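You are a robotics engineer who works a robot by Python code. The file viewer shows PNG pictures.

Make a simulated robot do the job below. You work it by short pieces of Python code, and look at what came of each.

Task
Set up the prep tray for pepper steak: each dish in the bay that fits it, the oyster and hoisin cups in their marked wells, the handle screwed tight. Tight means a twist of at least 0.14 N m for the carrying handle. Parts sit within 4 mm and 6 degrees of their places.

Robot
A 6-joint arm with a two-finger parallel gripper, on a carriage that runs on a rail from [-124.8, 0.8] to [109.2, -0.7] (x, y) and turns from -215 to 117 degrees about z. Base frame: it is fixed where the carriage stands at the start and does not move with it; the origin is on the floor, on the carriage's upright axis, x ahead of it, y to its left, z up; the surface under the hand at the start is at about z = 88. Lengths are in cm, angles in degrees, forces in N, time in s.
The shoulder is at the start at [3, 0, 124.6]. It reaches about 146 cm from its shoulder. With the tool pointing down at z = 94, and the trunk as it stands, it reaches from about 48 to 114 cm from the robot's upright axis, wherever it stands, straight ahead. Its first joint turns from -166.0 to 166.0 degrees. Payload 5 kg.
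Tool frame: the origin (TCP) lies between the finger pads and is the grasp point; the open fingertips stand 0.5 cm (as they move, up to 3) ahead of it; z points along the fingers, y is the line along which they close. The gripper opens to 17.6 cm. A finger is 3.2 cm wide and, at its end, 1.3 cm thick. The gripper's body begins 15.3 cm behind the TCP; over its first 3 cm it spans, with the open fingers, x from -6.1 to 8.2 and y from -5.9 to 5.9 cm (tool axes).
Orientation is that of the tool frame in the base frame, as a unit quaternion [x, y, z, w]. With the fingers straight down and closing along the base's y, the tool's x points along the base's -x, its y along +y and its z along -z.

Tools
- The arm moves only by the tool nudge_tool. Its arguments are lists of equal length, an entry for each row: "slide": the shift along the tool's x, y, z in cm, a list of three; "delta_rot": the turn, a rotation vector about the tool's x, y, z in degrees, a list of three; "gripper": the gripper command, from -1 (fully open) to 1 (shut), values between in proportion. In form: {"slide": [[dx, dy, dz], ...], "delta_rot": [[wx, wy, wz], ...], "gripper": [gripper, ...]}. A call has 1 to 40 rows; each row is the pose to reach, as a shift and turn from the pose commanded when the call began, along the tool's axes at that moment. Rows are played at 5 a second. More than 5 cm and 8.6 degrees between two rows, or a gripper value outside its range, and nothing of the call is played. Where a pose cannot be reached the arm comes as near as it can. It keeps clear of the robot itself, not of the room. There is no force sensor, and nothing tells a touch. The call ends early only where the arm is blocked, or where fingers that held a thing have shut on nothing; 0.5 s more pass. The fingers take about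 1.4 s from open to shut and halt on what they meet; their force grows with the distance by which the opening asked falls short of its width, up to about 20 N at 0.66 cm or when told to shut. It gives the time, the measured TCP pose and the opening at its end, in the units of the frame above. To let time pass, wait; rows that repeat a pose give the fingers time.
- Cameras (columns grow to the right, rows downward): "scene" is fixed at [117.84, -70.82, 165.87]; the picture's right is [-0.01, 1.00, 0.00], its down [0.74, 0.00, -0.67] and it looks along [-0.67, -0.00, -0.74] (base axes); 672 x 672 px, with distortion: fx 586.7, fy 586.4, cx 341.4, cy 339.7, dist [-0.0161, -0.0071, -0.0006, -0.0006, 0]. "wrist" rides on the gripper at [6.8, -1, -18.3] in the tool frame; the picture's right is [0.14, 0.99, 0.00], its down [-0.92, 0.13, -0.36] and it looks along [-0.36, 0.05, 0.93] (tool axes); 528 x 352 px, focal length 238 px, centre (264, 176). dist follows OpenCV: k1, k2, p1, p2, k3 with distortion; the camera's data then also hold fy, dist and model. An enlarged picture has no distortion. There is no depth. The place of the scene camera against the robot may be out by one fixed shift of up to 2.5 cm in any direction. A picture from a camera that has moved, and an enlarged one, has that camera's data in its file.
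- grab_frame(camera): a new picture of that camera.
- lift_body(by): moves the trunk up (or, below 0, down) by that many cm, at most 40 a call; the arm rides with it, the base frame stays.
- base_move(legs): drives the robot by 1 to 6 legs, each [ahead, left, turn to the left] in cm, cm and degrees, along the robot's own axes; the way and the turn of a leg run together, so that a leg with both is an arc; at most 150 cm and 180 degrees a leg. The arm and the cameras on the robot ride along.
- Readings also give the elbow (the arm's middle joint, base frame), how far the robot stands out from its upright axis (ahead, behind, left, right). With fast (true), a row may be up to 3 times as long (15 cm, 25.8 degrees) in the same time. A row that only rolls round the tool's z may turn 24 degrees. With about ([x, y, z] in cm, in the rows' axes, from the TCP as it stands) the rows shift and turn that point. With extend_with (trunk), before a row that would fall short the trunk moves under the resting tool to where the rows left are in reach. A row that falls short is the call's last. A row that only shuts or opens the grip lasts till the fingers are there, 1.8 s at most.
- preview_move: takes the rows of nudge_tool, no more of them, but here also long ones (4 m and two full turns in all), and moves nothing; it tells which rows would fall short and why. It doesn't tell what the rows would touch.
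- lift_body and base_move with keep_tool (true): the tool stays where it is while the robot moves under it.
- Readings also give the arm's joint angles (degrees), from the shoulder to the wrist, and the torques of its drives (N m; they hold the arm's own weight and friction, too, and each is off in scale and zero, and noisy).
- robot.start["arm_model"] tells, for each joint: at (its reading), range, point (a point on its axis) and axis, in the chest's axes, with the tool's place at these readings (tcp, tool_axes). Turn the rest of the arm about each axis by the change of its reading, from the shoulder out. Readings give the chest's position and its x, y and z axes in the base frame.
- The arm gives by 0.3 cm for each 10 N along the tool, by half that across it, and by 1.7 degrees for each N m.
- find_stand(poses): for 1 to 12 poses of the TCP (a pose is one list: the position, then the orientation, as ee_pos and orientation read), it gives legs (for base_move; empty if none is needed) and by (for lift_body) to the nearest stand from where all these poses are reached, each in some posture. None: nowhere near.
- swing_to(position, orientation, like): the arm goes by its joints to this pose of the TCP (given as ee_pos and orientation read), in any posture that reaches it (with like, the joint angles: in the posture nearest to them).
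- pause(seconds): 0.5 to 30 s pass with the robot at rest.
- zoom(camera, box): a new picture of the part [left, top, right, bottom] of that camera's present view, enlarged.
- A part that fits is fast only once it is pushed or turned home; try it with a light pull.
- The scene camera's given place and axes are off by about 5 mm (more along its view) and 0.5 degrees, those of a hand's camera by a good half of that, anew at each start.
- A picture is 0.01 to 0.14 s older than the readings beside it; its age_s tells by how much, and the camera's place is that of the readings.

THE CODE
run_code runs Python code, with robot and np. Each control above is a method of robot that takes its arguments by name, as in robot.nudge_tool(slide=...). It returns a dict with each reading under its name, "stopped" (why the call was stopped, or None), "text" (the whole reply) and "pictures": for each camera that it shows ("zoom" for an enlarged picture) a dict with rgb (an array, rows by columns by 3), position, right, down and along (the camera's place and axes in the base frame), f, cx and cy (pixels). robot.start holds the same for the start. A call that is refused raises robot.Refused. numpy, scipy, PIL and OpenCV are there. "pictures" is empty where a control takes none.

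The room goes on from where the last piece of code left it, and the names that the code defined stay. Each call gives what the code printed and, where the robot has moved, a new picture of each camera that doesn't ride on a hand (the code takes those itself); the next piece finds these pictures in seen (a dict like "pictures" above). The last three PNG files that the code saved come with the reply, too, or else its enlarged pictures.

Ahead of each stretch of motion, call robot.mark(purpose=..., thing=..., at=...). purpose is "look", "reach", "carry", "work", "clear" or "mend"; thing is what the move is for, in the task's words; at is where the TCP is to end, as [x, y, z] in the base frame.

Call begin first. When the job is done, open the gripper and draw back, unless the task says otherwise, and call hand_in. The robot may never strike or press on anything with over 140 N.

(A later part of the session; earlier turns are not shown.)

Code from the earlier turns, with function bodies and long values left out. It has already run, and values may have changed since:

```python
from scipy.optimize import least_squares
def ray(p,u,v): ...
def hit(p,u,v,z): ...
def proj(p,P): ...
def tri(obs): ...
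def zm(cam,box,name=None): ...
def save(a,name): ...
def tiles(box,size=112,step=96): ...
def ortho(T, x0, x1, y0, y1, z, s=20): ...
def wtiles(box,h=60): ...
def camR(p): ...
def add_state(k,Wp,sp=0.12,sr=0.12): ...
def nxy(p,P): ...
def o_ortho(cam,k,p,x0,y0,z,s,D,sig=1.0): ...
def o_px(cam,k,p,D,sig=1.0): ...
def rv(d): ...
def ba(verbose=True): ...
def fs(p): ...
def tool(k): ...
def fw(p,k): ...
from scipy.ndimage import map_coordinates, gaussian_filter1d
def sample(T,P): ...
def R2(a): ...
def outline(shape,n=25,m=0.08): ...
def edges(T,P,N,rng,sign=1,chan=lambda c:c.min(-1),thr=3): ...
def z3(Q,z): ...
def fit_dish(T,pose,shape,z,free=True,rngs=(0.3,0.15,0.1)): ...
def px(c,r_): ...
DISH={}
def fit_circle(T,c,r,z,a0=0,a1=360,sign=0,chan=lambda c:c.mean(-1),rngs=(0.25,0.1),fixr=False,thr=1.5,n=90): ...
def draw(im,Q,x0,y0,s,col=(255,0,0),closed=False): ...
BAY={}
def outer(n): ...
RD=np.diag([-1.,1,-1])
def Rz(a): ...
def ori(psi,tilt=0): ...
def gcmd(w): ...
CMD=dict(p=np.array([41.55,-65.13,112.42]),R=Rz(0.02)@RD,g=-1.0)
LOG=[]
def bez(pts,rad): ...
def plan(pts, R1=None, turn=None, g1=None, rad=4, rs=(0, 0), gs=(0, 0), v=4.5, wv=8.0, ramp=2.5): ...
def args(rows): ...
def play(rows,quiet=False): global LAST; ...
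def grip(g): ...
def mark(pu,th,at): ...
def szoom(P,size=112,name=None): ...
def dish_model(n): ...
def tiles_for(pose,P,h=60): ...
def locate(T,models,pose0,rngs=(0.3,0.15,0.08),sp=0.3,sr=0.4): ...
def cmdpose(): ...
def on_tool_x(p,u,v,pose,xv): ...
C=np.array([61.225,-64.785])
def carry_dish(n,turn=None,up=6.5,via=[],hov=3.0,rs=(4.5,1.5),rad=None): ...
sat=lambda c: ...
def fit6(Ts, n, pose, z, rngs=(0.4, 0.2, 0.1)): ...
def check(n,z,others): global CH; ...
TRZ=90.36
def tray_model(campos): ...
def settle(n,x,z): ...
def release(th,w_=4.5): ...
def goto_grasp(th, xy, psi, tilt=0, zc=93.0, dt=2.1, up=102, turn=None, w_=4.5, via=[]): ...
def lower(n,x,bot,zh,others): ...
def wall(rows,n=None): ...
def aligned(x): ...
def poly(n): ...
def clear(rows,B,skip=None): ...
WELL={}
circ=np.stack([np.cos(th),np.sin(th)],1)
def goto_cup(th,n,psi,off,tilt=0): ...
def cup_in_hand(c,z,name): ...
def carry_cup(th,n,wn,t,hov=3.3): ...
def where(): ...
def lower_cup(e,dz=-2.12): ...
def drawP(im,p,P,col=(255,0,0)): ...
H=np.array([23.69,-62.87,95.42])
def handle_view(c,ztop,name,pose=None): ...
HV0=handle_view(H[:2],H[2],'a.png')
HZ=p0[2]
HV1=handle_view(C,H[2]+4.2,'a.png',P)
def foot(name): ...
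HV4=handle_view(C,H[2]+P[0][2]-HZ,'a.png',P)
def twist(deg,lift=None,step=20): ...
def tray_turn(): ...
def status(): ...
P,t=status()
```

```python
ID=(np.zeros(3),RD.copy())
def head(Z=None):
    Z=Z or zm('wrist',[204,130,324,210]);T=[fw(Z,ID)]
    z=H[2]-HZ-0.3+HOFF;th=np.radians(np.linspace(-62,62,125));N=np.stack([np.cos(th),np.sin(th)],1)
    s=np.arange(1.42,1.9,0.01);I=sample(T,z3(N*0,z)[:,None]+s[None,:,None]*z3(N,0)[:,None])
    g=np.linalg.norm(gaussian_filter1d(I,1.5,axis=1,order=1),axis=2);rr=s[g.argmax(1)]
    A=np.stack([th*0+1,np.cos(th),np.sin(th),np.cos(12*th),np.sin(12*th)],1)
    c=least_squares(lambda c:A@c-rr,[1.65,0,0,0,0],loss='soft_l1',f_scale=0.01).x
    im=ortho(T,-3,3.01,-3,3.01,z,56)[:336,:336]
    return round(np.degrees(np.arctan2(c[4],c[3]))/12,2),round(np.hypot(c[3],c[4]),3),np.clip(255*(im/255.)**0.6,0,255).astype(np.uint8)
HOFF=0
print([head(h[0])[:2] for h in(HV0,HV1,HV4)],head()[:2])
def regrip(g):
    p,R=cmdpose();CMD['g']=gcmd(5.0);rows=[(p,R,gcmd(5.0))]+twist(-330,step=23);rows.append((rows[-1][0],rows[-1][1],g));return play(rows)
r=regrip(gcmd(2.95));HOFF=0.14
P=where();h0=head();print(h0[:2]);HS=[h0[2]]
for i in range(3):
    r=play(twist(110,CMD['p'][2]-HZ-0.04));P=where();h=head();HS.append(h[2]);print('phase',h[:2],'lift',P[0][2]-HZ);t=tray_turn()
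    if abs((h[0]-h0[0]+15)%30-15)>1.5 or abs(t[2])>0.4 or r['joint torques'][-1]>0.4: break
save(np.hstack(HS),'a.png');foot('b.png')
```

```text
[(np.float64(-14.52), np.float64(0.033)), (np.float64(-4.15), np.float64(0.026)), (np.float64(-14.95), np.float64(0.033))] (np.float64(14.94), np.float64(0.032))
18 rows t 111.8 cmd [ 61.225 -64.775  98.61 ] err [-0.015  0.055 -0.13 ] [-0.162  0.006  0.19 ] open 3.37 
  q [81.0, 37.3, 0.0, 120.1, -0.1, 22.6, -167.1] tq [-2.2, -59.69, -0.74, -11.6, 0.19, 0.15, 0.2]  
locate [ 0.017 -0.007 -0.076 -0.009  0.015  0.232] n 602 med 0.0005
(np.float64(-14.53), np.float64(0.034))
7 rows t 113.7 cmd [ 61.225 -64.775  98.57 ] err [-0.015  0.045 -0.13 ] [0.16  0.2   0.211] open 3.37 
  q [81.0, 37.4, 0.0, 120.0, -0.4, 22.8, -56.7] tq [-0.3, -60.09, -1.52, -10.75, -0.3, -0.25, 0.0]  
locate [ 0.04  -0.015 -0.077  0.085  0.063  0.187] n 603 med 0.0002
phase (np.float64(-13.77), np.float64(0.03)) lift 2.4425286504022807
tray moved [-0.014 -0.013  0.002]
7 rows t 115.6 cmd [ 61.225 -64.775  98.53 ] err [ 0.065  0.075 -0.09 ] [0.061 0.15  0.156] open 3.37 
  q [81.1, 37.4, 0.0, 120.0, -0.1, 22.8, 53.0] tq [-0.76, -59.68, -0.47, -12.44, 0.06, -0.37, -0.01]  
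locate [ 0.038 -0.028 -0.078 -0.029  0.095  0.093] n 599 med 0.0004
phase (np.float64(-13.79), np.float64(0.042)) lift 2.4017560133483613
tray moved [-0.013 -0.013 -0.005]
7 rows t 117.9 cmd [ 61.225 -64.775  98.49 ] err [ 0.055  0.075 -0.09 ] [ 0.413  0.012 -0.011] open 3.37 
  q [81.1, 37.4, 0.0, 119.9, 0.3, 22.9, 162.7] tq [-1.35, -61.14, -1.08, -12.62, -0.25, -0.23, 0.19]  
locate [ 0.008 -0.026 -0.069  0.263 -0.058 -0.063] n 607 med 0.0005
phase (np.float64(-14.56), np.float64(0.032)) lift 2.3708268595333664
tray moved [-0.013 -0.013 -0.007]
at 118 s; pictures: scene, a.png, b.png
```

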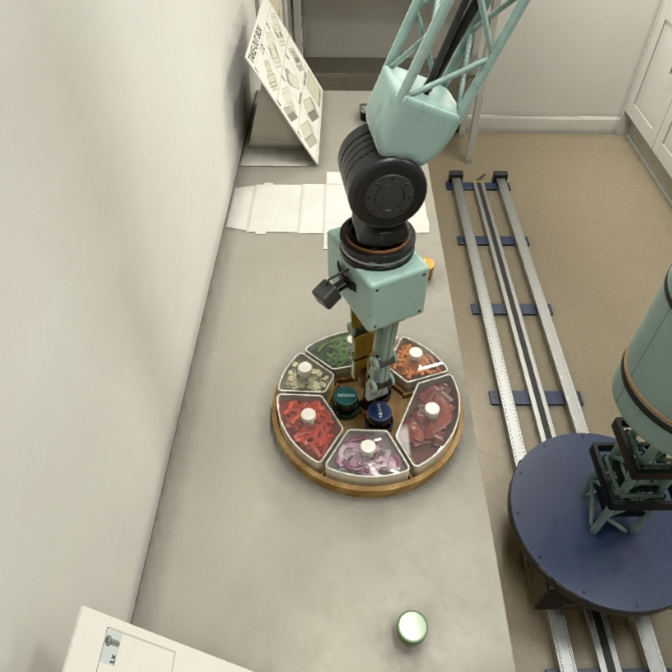

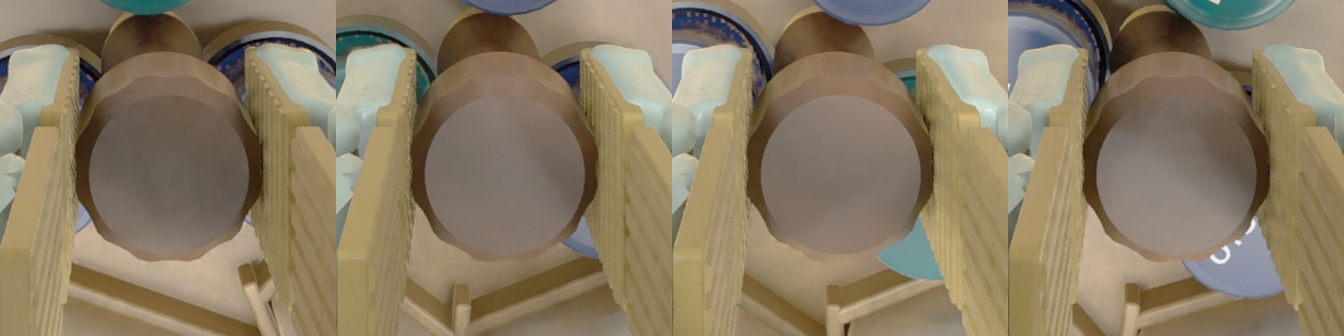

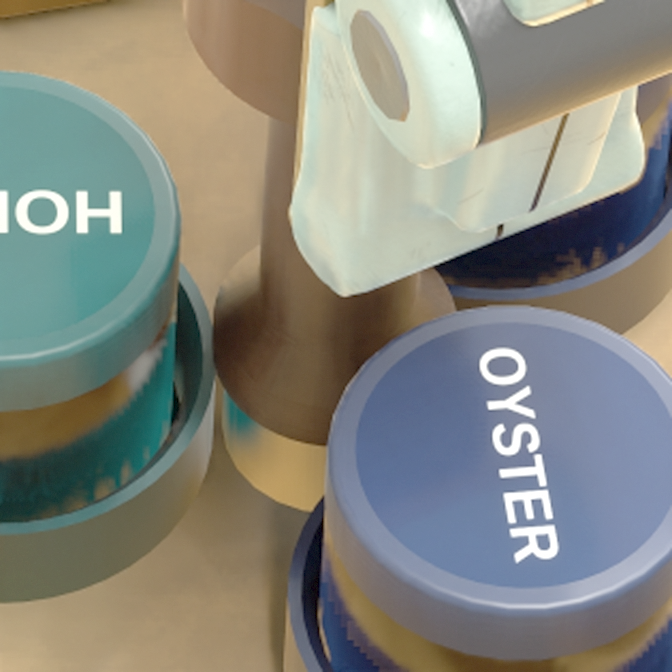

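```python
r=regrip(gcmd(2.95));HOFF=0.2
P=where();h0=head();print(h0[:2]);HS=[h0[2]]
for i in range(5):
    r=play(twist(65,CMD['p'][2]-HZ-0.0226,step=22));P=where();h=head();HS.append(h[2]);print('phase',h[:2],'lift',P[0][2]-HZ);t=tray_turn()
    if abs((h[0]-h0[0]+15)%30-15)>1.5 or abs(t[2])>0.4 or abs(r['joint torques'][-1]-0.13)>0.27: break
save(np.hstack(HS),'a.png');foot('b.png')
```

```text
18 rows t 124.3 cmd [ 61.225 -64.775  98.49 ] err [ 0.125 -0.135  0.11 ] [0.089 0.24  0.352] open 3.33 
  q [81.0, 37.3, 0.0, 119.9, -0.3, 23.0, -166.9] tq [0.2, -57.59, -1.63, -11.5, -0.05, 0.11, 0.27]  
locate [ 0.016 -0.01   0.108  0.214  0.144  0.206] n 603 med 0.0003
(np.float64(-14.92), np.float64(0.032))
3 rows t 125.5 cmd [ 61.225 -64.775  98.467] err [ 0.125 -0.145  0.103] [ 0.246 -0.071 -0.021] open 3.33 
  q [81.1, 37.3, 0.0, 119.9, 0.2, 23.0, -102.1] tq [-1.0, -58.31, 0.12, -11.07, -0.18, -0.1, -0.03]  
locate [ 0.021 -0.011  0.103  0.256 -0.146  0.008] n 613 med 0.0004
phase (np.float64(-14.7), np.float64(0.031)) lift 2.520350975307352
tray moved [-0.014 -0.013  0.001]
3 rows t 126.6 cmd [ 61.225 -64.775  98.445] err [ 0.115 -0.145  0.105] [ 0.17  -0.192 -0.05 ] open 3.33 
  q [81.2, 37.3, 0.0, 120.0, 0.4, 22.8, -37.5] tq [-0.36, -57.96, 0.03, -10.32, -0.12, -0.06, 0.15]  
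locate [ 0.035 -0.015  0.103  0.03  -0.224  0.005] n 576 med 0.0007
phase (np.float64(-14.82), np.float64(0.032)) lift 2.4978522018285787
tray moved [-0.014 -0.013 -0.004]
3 rows t 127.8 cmd [ 61.225 -64.775  98.422] err [0.125 0.085 0.118] [-0.093 -0.067  0.035] open 3.33 
  q [81.1, 37.3, 0.0, 120.2, 0.2, 22.4, 27.8] tq [-1.12, -58.28, -0.12, -12.18, -0.08, 0.01, -0.07]  
locate [ 0.03  -0.017  0.102 -0.27  -0.087 -0.018] n 624 med 0.0008
phase (np.float64(14.61), np.float64(0.056)) lift 2.473871172942026
tray moved [-0.014 -0.012 -0.002]
3 rows t 129.0 cmd [ 61.225 -64.775  98.4  ] err [0.125 0.085 0.11 ] [-0.108 -0.12  -0.041] open 3.33 
  q [81.1, 37.3, 0.0, 120.2, 0.2, 22.4, 92.8] tq [-0.63, -58.04, -1.55, -10.99, -0.07, 0.16, 0.03]  
locate [ 0.018 -0.01   0.094 -0.209 -0.028 -0.025] n 534 med 0.0003
phase (np.float64(13.86), np.float64(0.027)) lift 2.44373919094393
tray moved [-0.014 -0.012 -0.001]
3 rows t 130.2 cmd [ 61.225 -64.775  98.377] err [0.045 0.115 0.153] [ 0.056  0.1   -0.177] open 3.33 
  q [81.0, 37.4, 0.0, 120.1, -0.3, 22.6, 158.5] tq [-1.47, -57.63, -0.76, -10.89, -0.22, 0.04, 0.18]  
locate [ 0.015 -0.01   0.101  0.021  0.161 -0.102] n 614 med 0.0003
phase (np.float64(-14.24), np.float64(0.031)) lift 2.4280481056303955
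tray moved [-0.015 -0.012 -0.002]
at 130 s; pictures: scene, b.png
```

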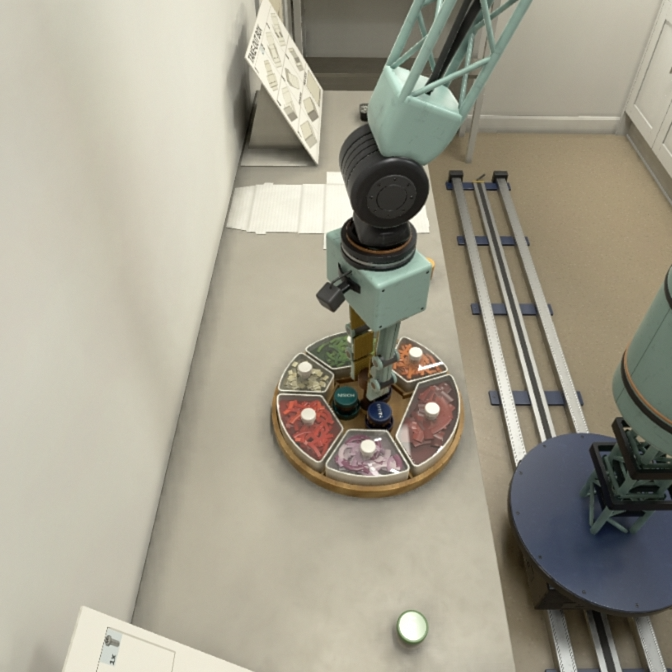

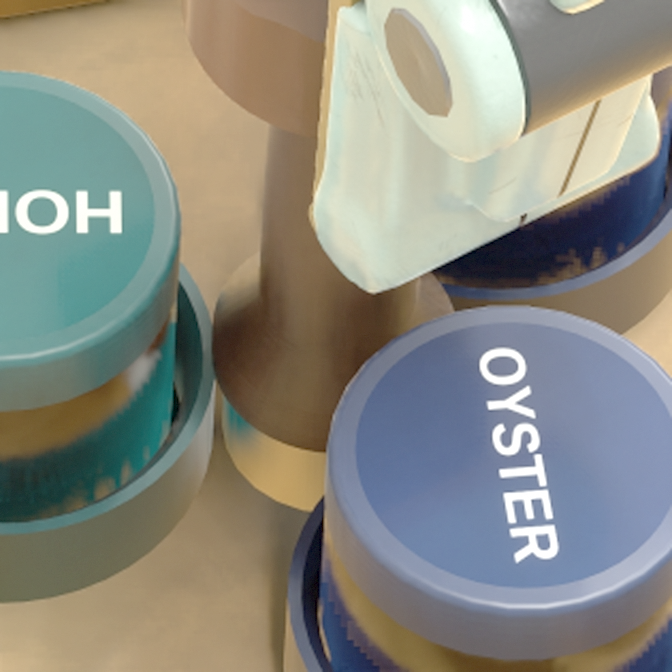

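```python
def regrip(g,back=330):
    p,R=cmdpose();CMD['g']=gcmd(5.0);rows=[(p,R,gcmd(5.0))]+twist(-back,step=23.5);rows.append((rows[-1][0],rows[-1][1],g));return play(rows)
r=regrip(gcmd(2.95),300);HOFF=0.15
P=where();h0=head();print(h0[:2]);HS=[h0[2]]
for i in range(4):
    r=play(twist(70,CMD['p'][2]-HZ-0.0243,step=23.5));P=where();h=head();HS.append(h[2]);print('phase',h[:2],'lift',P[0][2]-HZ);t=tray_turn()
    if abs((h[0]-h0[0]+15)%30-15)>1.8 or abs(t[2])>0.4 or abs(r['joint torques'][-1]-0.1)>0.27: break
save(np.hstack(HS[-4:]),'a.png');foot('b.png')
```

```text
16 rows t 135.2 cmd [ 61.225 -64.775  98.377] err [0.075 0.165 0.033] [ 0.099  0.058 -0.075] open 3.35 
  q [81.1, 37.5, 0.0, 120.0, 0.2, 22.6, -142.1] tq [-0.62, -58.85, -0.99, -11.39, 0.01, -0.08, 0.28]  
locate [ 0.011 -0.021 -0.029  0.21  -0.129 -0.163] n 527 med 0.0002
(np.float64(-14.9), np.float64(0.035))
3 rows t 136.5 cmd [ 61.225 -64.775  98.353] err [0.075 0.175 0.037] [-0.114  0.009  0.282] open 3.35 
  q [81.1, 37.5, 0.0, 120.1, 0.0, 22.3, -72.3] tq [-1.95, -59.32, -1.22, -10.78, -0.06, 0.02, 0.09]  
locate [ 0.019 -0.003 -0.028 -0.045 -0.135  0.195] n 595 med 0.0004
phase (np.float64(-14.89), np.float64(0.035)) lift 2.274692237638945
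tray moved [-0.015 -0.012 -0.006]
3 rows t 137.6 cmd [ 61.225 -64.775  98.328] err [0.085 0.155 0.032] [-0.088  0.073  0.034] open 3.33 
  q [81.0, 37.5, 0.0, 120.1, -0.2, 22.3, -1.8] tq [-0.76, -61.47, -1.02, -12.74, -0.1, -0.16, 0.21]  
locate [ 0.041 -0.025 -0.027 -0.17   0.013  0.039] n 545 med 0.0007
phase (np.float64(12.08), np.float64(0.008)) lift 2.2513857009786165
tray moved [-0.015 -0.012 -0.001]
at 138 s; pictures: scene, a.png, b.png
```

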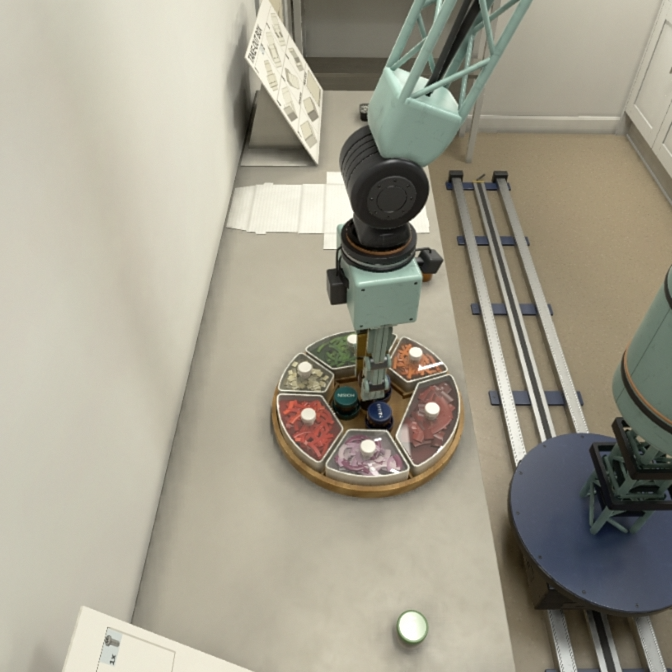

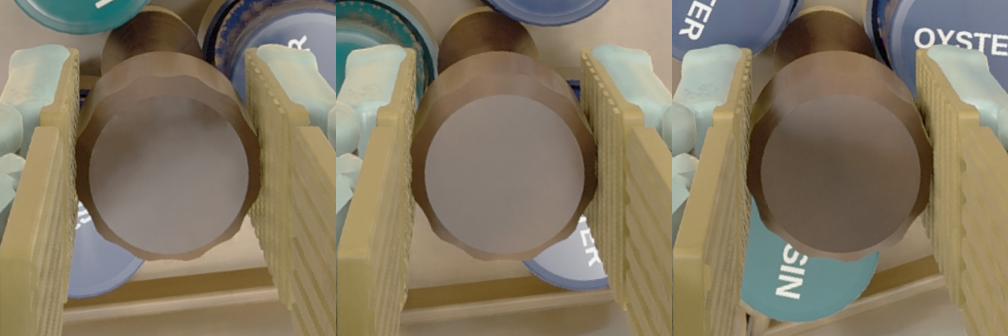

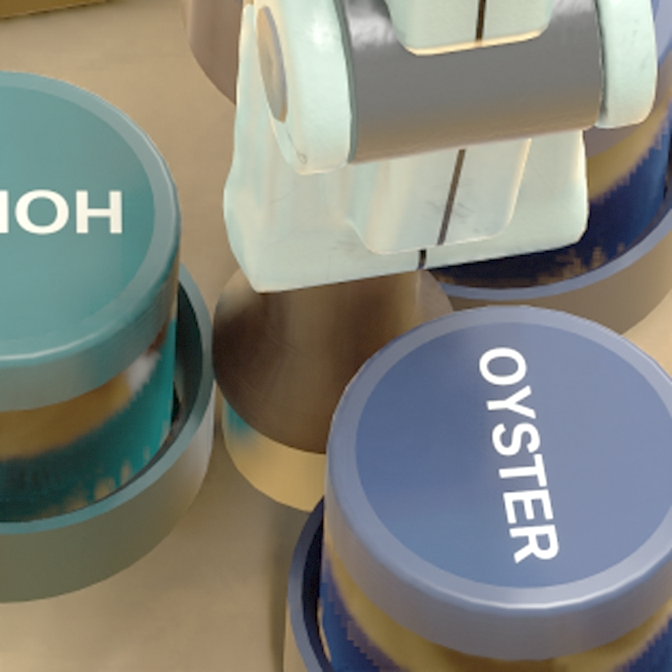

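```python
for i in range(2):
    r=play(twist(80,CMD['p'][2]-HZ-0.028,step=21));P=where();h=head();HS.append(h[2]);print('phase',h[:2],'lift',P[0][2]-HZ);t=tray_turn()
    if (h[1]>0.02 and abs((h[0]-h0[0]+15)%30-15)>1.8) or abs(t[2])>0.4 or abs(r['joint torques'][-1]-0.1)>0.27: break
save(np.hstack(HS[-4:]),'a.png');foot('b.png')
```

```text
5 rows t 139.1 cmd [ 61.225 -64.775  98.3  ] err [0.025 0.035 0.01 ] [0.204 0.154 0.204] open 3.35 
  q [81.0, 37.6, 0.0, 119.9, -0.4, 22.7, 78.3] tq [-0.33, -60.01, -0.46, -11.44, -0.01, -0.27, 0.23]  
locate [ 0.032 -0.03  -0.028  0.086  0.265  0.133] n 539 med 0.0004
phase (np.float64(-7.81), np.float64(0.044)) lift 2.22289221798421
tray moved [-0.015 -0.012 -0.008]
at 139 s; pictures: scene, a.png, b.png
```

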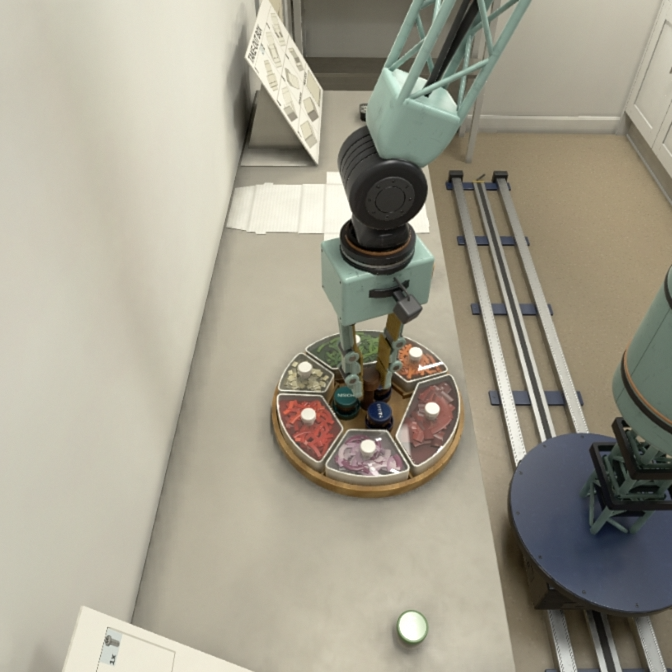

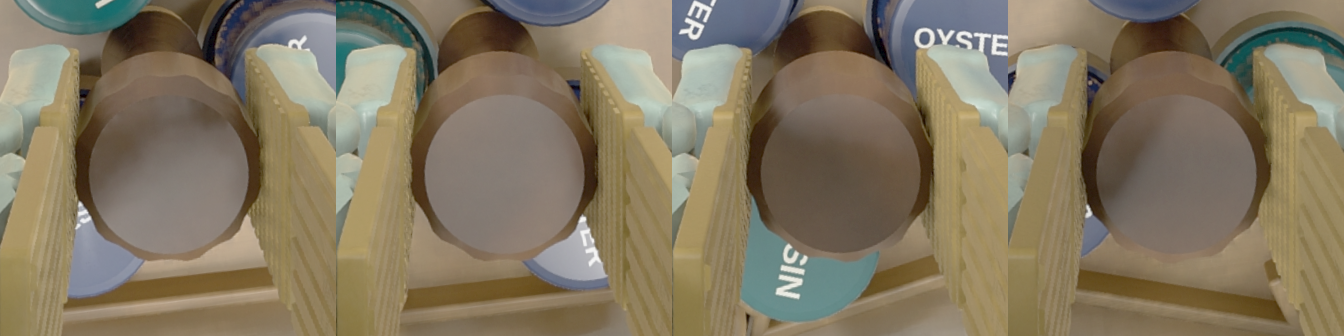

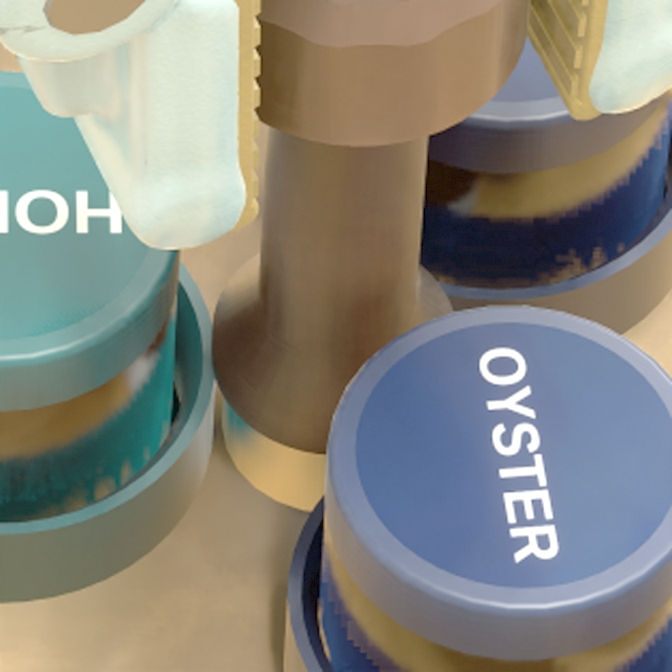

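```python
Za=zm('wrist',[224,138,304,198]);Sa=szoom(np.r_[C,97],40)
CMD['g']=1.0
r=play(grip(1.0)+twist(24,step=8));P=where();h=head();HS.append(h[2]);print('phase',h[:2],'lift',P[0][2]-HZ);t=tray_turn()
Zb=zm('wrist',[224,138,304,198]);Sb=szoom(np.r_[C,97],40)
gm=lambda Z:np.clip(255*(Z['rgb']/255.)**0.7,0,255).astype(np.uint8)
save(np.hstack([gm(Za),gm(Zb)]),'a.png');save(np.hstack([gm(Sa),gm(Sb)]),'b.png')
print([l[4][-1] for l in LOG])
```

```text
4 rows t 140.6 cmd [ 61.225 -64.775  98.3  ] err [ 0.025  0.045 -0.01 ] [0.232 0.109 0.479] open 3.35 
  q [81.1, 37.6, 0.0, 120.0, -0.1, 22.6, 101.7] tq [0.51, -61.34, -1.15, -11.47, 0.29, -0.09, 0.44]  
locate [ 0.02  -0.025 -0.041  0.098  0.158  0.503] n 530 med 0.0003
phase (np.float64(14.74), np.float64(0.037)) lift 2.209019939774521
tray moved [-0.015 -0.012 -0.006]
[0.19, 0.22, 0.08, 0.28, 0.1, 0.08, 0.1, 0.11, 0.12, 0.27, 0.08, -0.07, 0.17, 0.2, -0.1, 0.21, 0.2, 0.06, 0.33, 0.19, 0.16, 0.01, 0.18, 0.16, 0.03, 0.18, 0.11, 0.12, 0.17, 0.18, 0.32, 0.02, 0.3, 0.12, 0.25, -0.6, 0.13, 0.19, -0.01, 0.16, 0.08, 0.13, -0.1, 0.06, 0.2, 0.0, -0.01, 0.19, 0.27, -0.03, 0.15, -0.07, 0.03, 0.18, 0.28, 0.09, 0.21, 0.23, 0.44]
at 141 s; pictures: scene, a.png, b.png
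```

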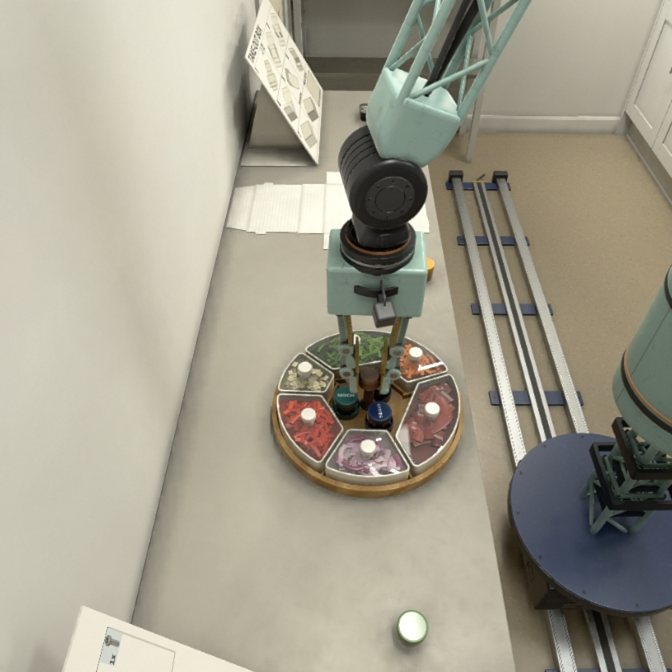

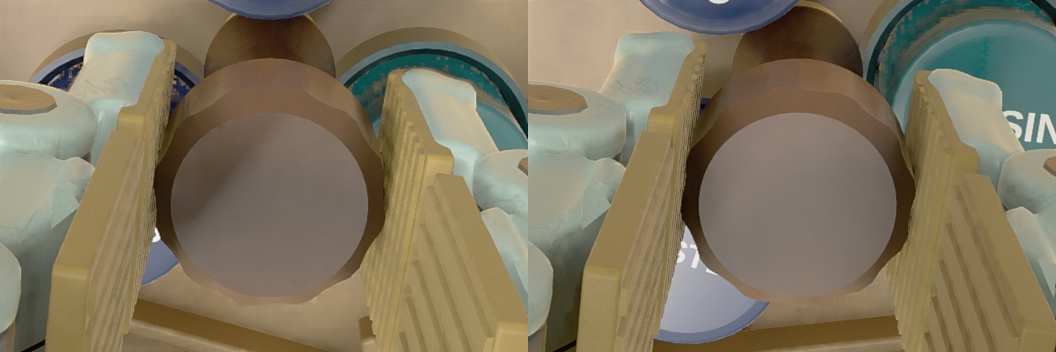

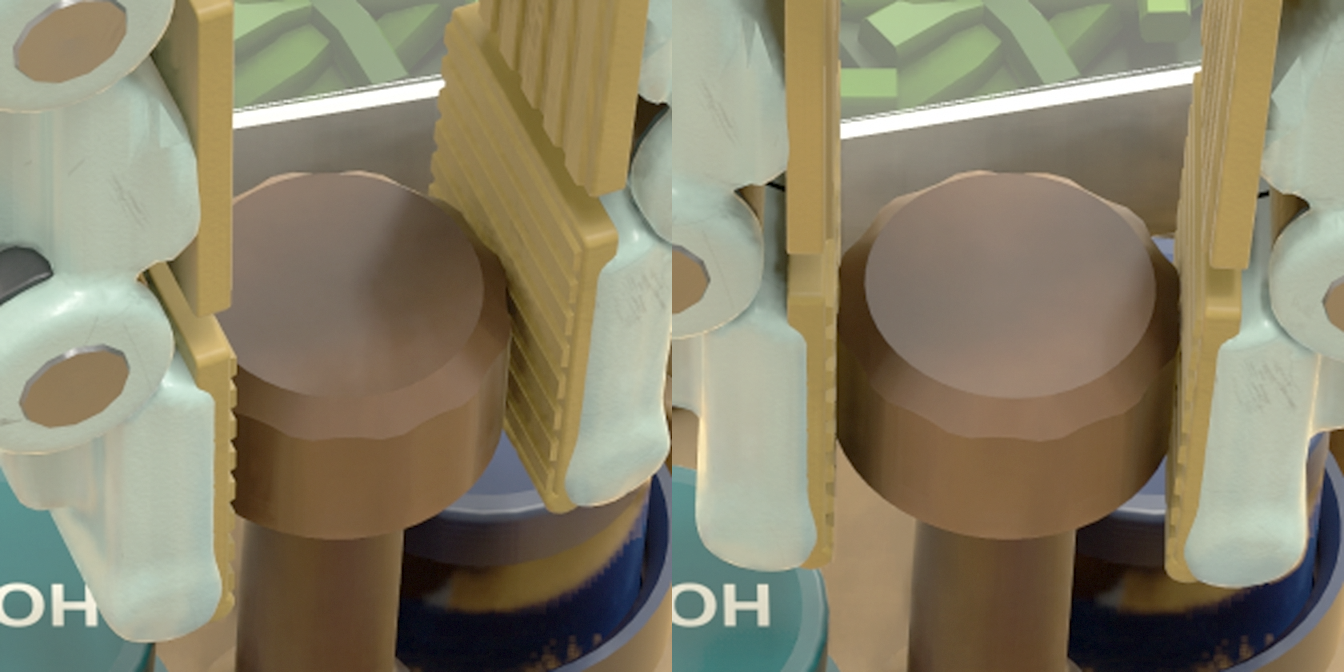

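```python
tq=[robot.pause(seconds=0.5)['joint torques'][-1] for i in range(4)]
base=np.median([l[4][-1] for l in LOG[:-2]]);print(tq,'mean',np.mean(tq+[0.44]),'baseline',base)
Pa=where()
mark('work','carrying handle',CMD['p']+[0,0,0.13])
r=play([(CMD['p']+[0,0,0.13],CMD['R'].copy(),1.0)]);Pb=where();print('rose by',Pb[0][2]-Pa[0][2]);tray_turn()
foot('b.png')
```

```text
[0.52, 0.29, 0.31, 0.3] mean 0.372 baseline 0.13
locate [ 0.022 -0.024 -0.04   0.082  0.155  0.365] n 532 med 0.0005
1 rows t 143.2 cmd [ 61.225 -64.775  98.43 ] err [ 0.025  0.045 -0.14 ] [0.118 0.112 0.479] open 3.35 
  q [81.1, 37.5, 0.0, 120.0, -0.1, 22.6, 101.8] tq [-0.41, -65.39, -1.47, -13.95, 0.18, 0.06, 0.44]  
locate [ 0.022 -0.024 -0.17   0.08   0.154  0.347] n 532 med 0.0006
rose by 0.0006800233017827395
tray moved [-0.016 -0.012 -0.004]
at 143 s; pictures: scene, b.png
```

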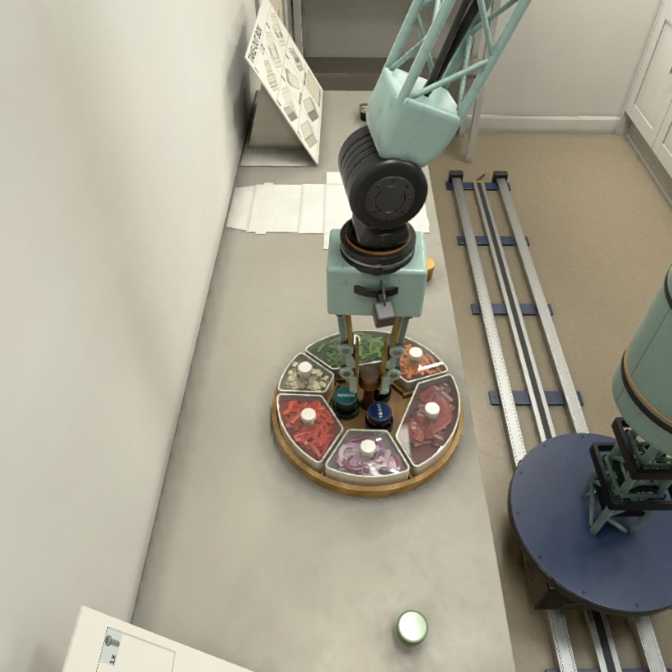

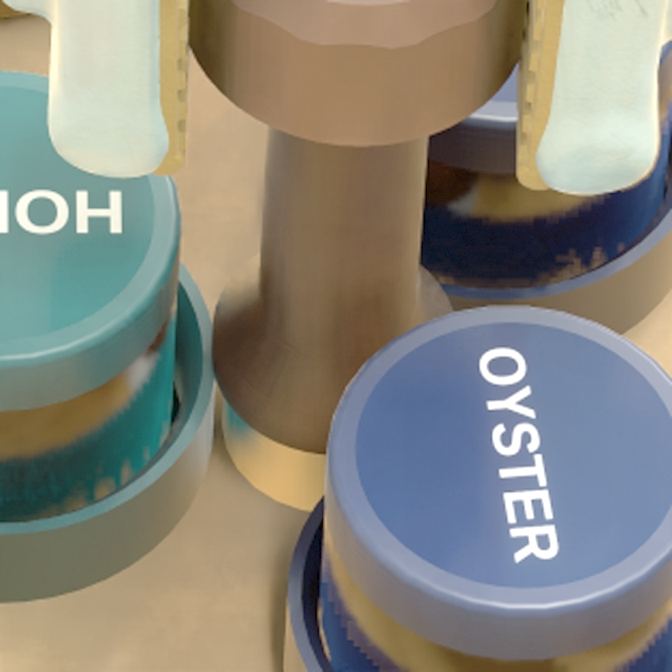

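```python
end=np.r_[C+[-6,0],115]
mark('clear','carrying handle',end)
rows=grip(gcmd(6.0));CMD['g']=gcmd(6.0)
rows+=plan([np.r_[CMD['p'][:2],107],end],g1=-1.0,rad=[(4,5)],gs=(3,0),v=4)
r=play(rows)
P=where()
WT=tiles_for(P,np.vstack([dish_model(n)[0] for n in DISH]+[z3(C+rr*circ,92) for rr in(0,3,5,15)]));WTc=[fw(p,P) for p in WT]
TB=[fs(szoom(np.r_[C+[dx,dy],92])) for dx in(-9,0,9) for dy in(-9,0,9)]
for n in DISH: fit6([WTc,TB],n,np.r_[C,BAY[n]],92.68)
print('tray',fit_circle(WTc,C,15.19,TRZ,90,270,-1,sat))
ims=[]
for T in(WTc,TB):
    im=ortho(T,C[0]-7,C[0]+7.01,C[1]-7,C[1]+7.01,92.67,46)[:640,:640].copy()
    for wn in WELL: draw(im,WELL[wn]+1.85*circ,C[0]-7,C[1]-7,46)
    ims.append(im)
save(np.hstack(ims),'a.png')
save(np.hstack([gm(Sb),gm(szoom(np.r_[C,97],40))]),'b.png')
Z=szoom(np.r_[C,92],220,'c.png')
```

```text
8 rows t 146.4 cmd [ 55.225 -64.785 115.   ] err [ 0.145 -0.065 -0.13 ] [-0.112  0.118  0.25 ] open 17.6 
  q [86.3, 24.7, 0.0, 115.9, 0.0, 39.4, 96.6] tq [-0.92, -51.28, 0.11, -17.27, -0.09, 0.01, 0.13]  
locate [ 0.059 -0.064 -0.042 -0.148  0.107  0.106] n 681 med 0.0094
beef rim offset [ 0.031 -0.065  0.017] rot [-0.139  0.123  0.094] bottom offset [ 0.024 -0.074  0.017] [116, 122] med 0.0095
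onion rim offset [ 0.022 -0.021  0.013] rot [-0.252  0.019  0.191] bottom offset [ 0.021 -0.037  0.013] [68, 121] med 0.0003
red rim offset [-0.02   0.011  0.017] rot [ 0.055  0.021 -0.116] bottom offset [-0.021  0.015  0.017] [125, 125] med 0.0092
green rim offset [ 0.104 -0.044  0.013] rot [-0.074 -0.008 -0.138] bottom offset [ 0.105 -0.049  0.013] [125, 125] med 0.0012
carrot rim offset [ 0.04  -0.033 -0.002] rot [-0.018 -0.139 -0.158] bottom offset [ 0.049 -0.034 -0.002] [124, 122] med 0.0091
garlic rim offset [ 0.036 -0.062  0.024] rot [-0.061 -0.165  0.017] bottom offset [ 0.047 -0.066  0.024] [125, 125] med 0.0095
tray (array([ 61.238, -64.802,  15.221]), np.int64(75), np.float64(0.0007))
at 146 s; pictures: scene, a.png, b.png, c.png
```

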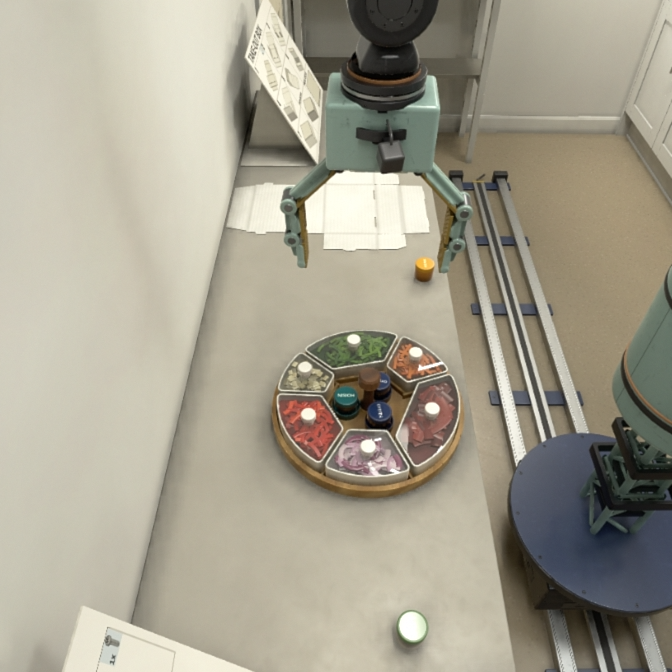

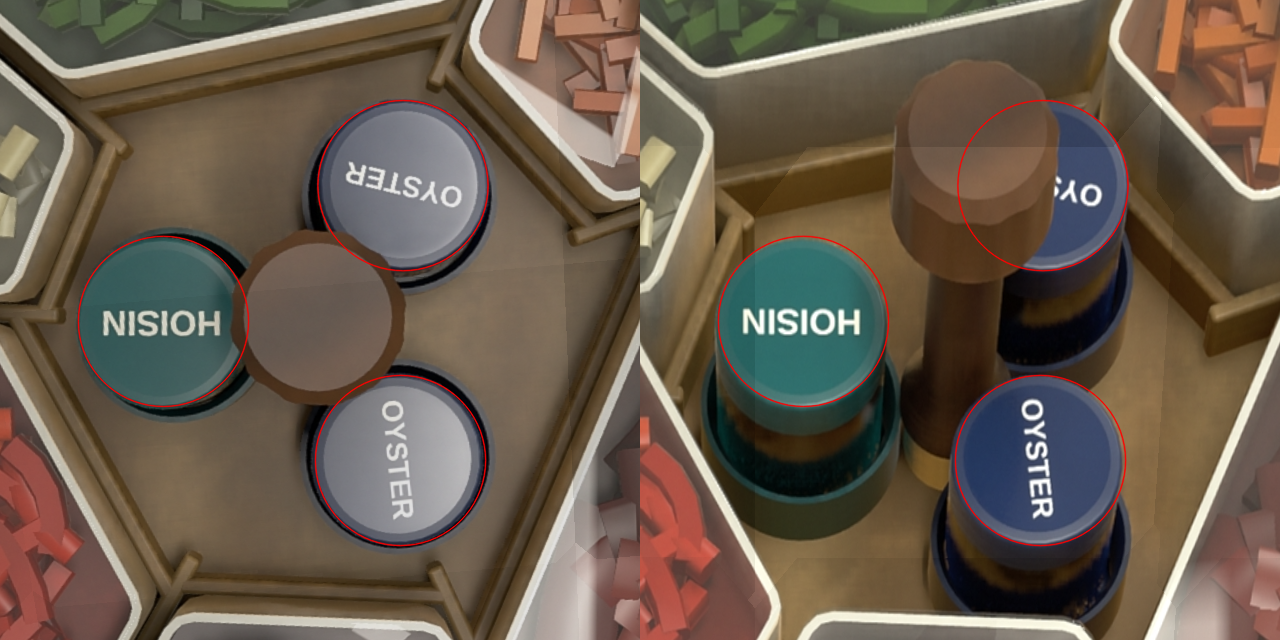

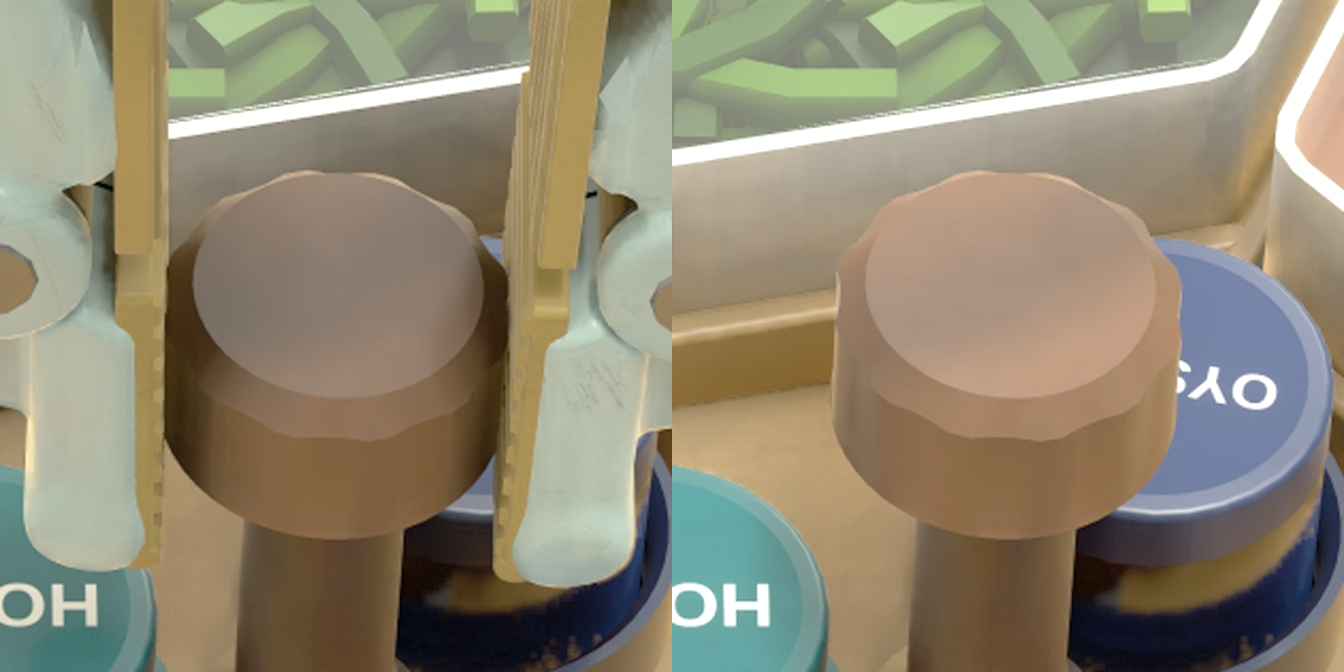

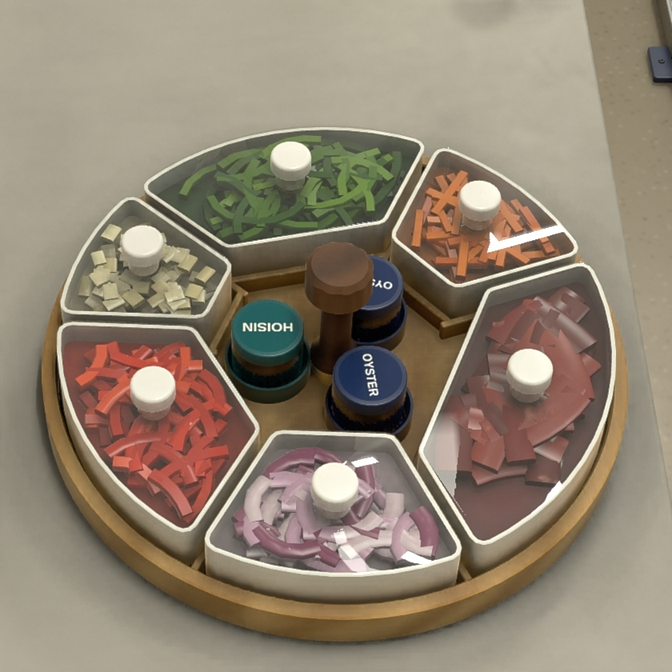

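Request:
hand_in()

```text
Handed in.
```

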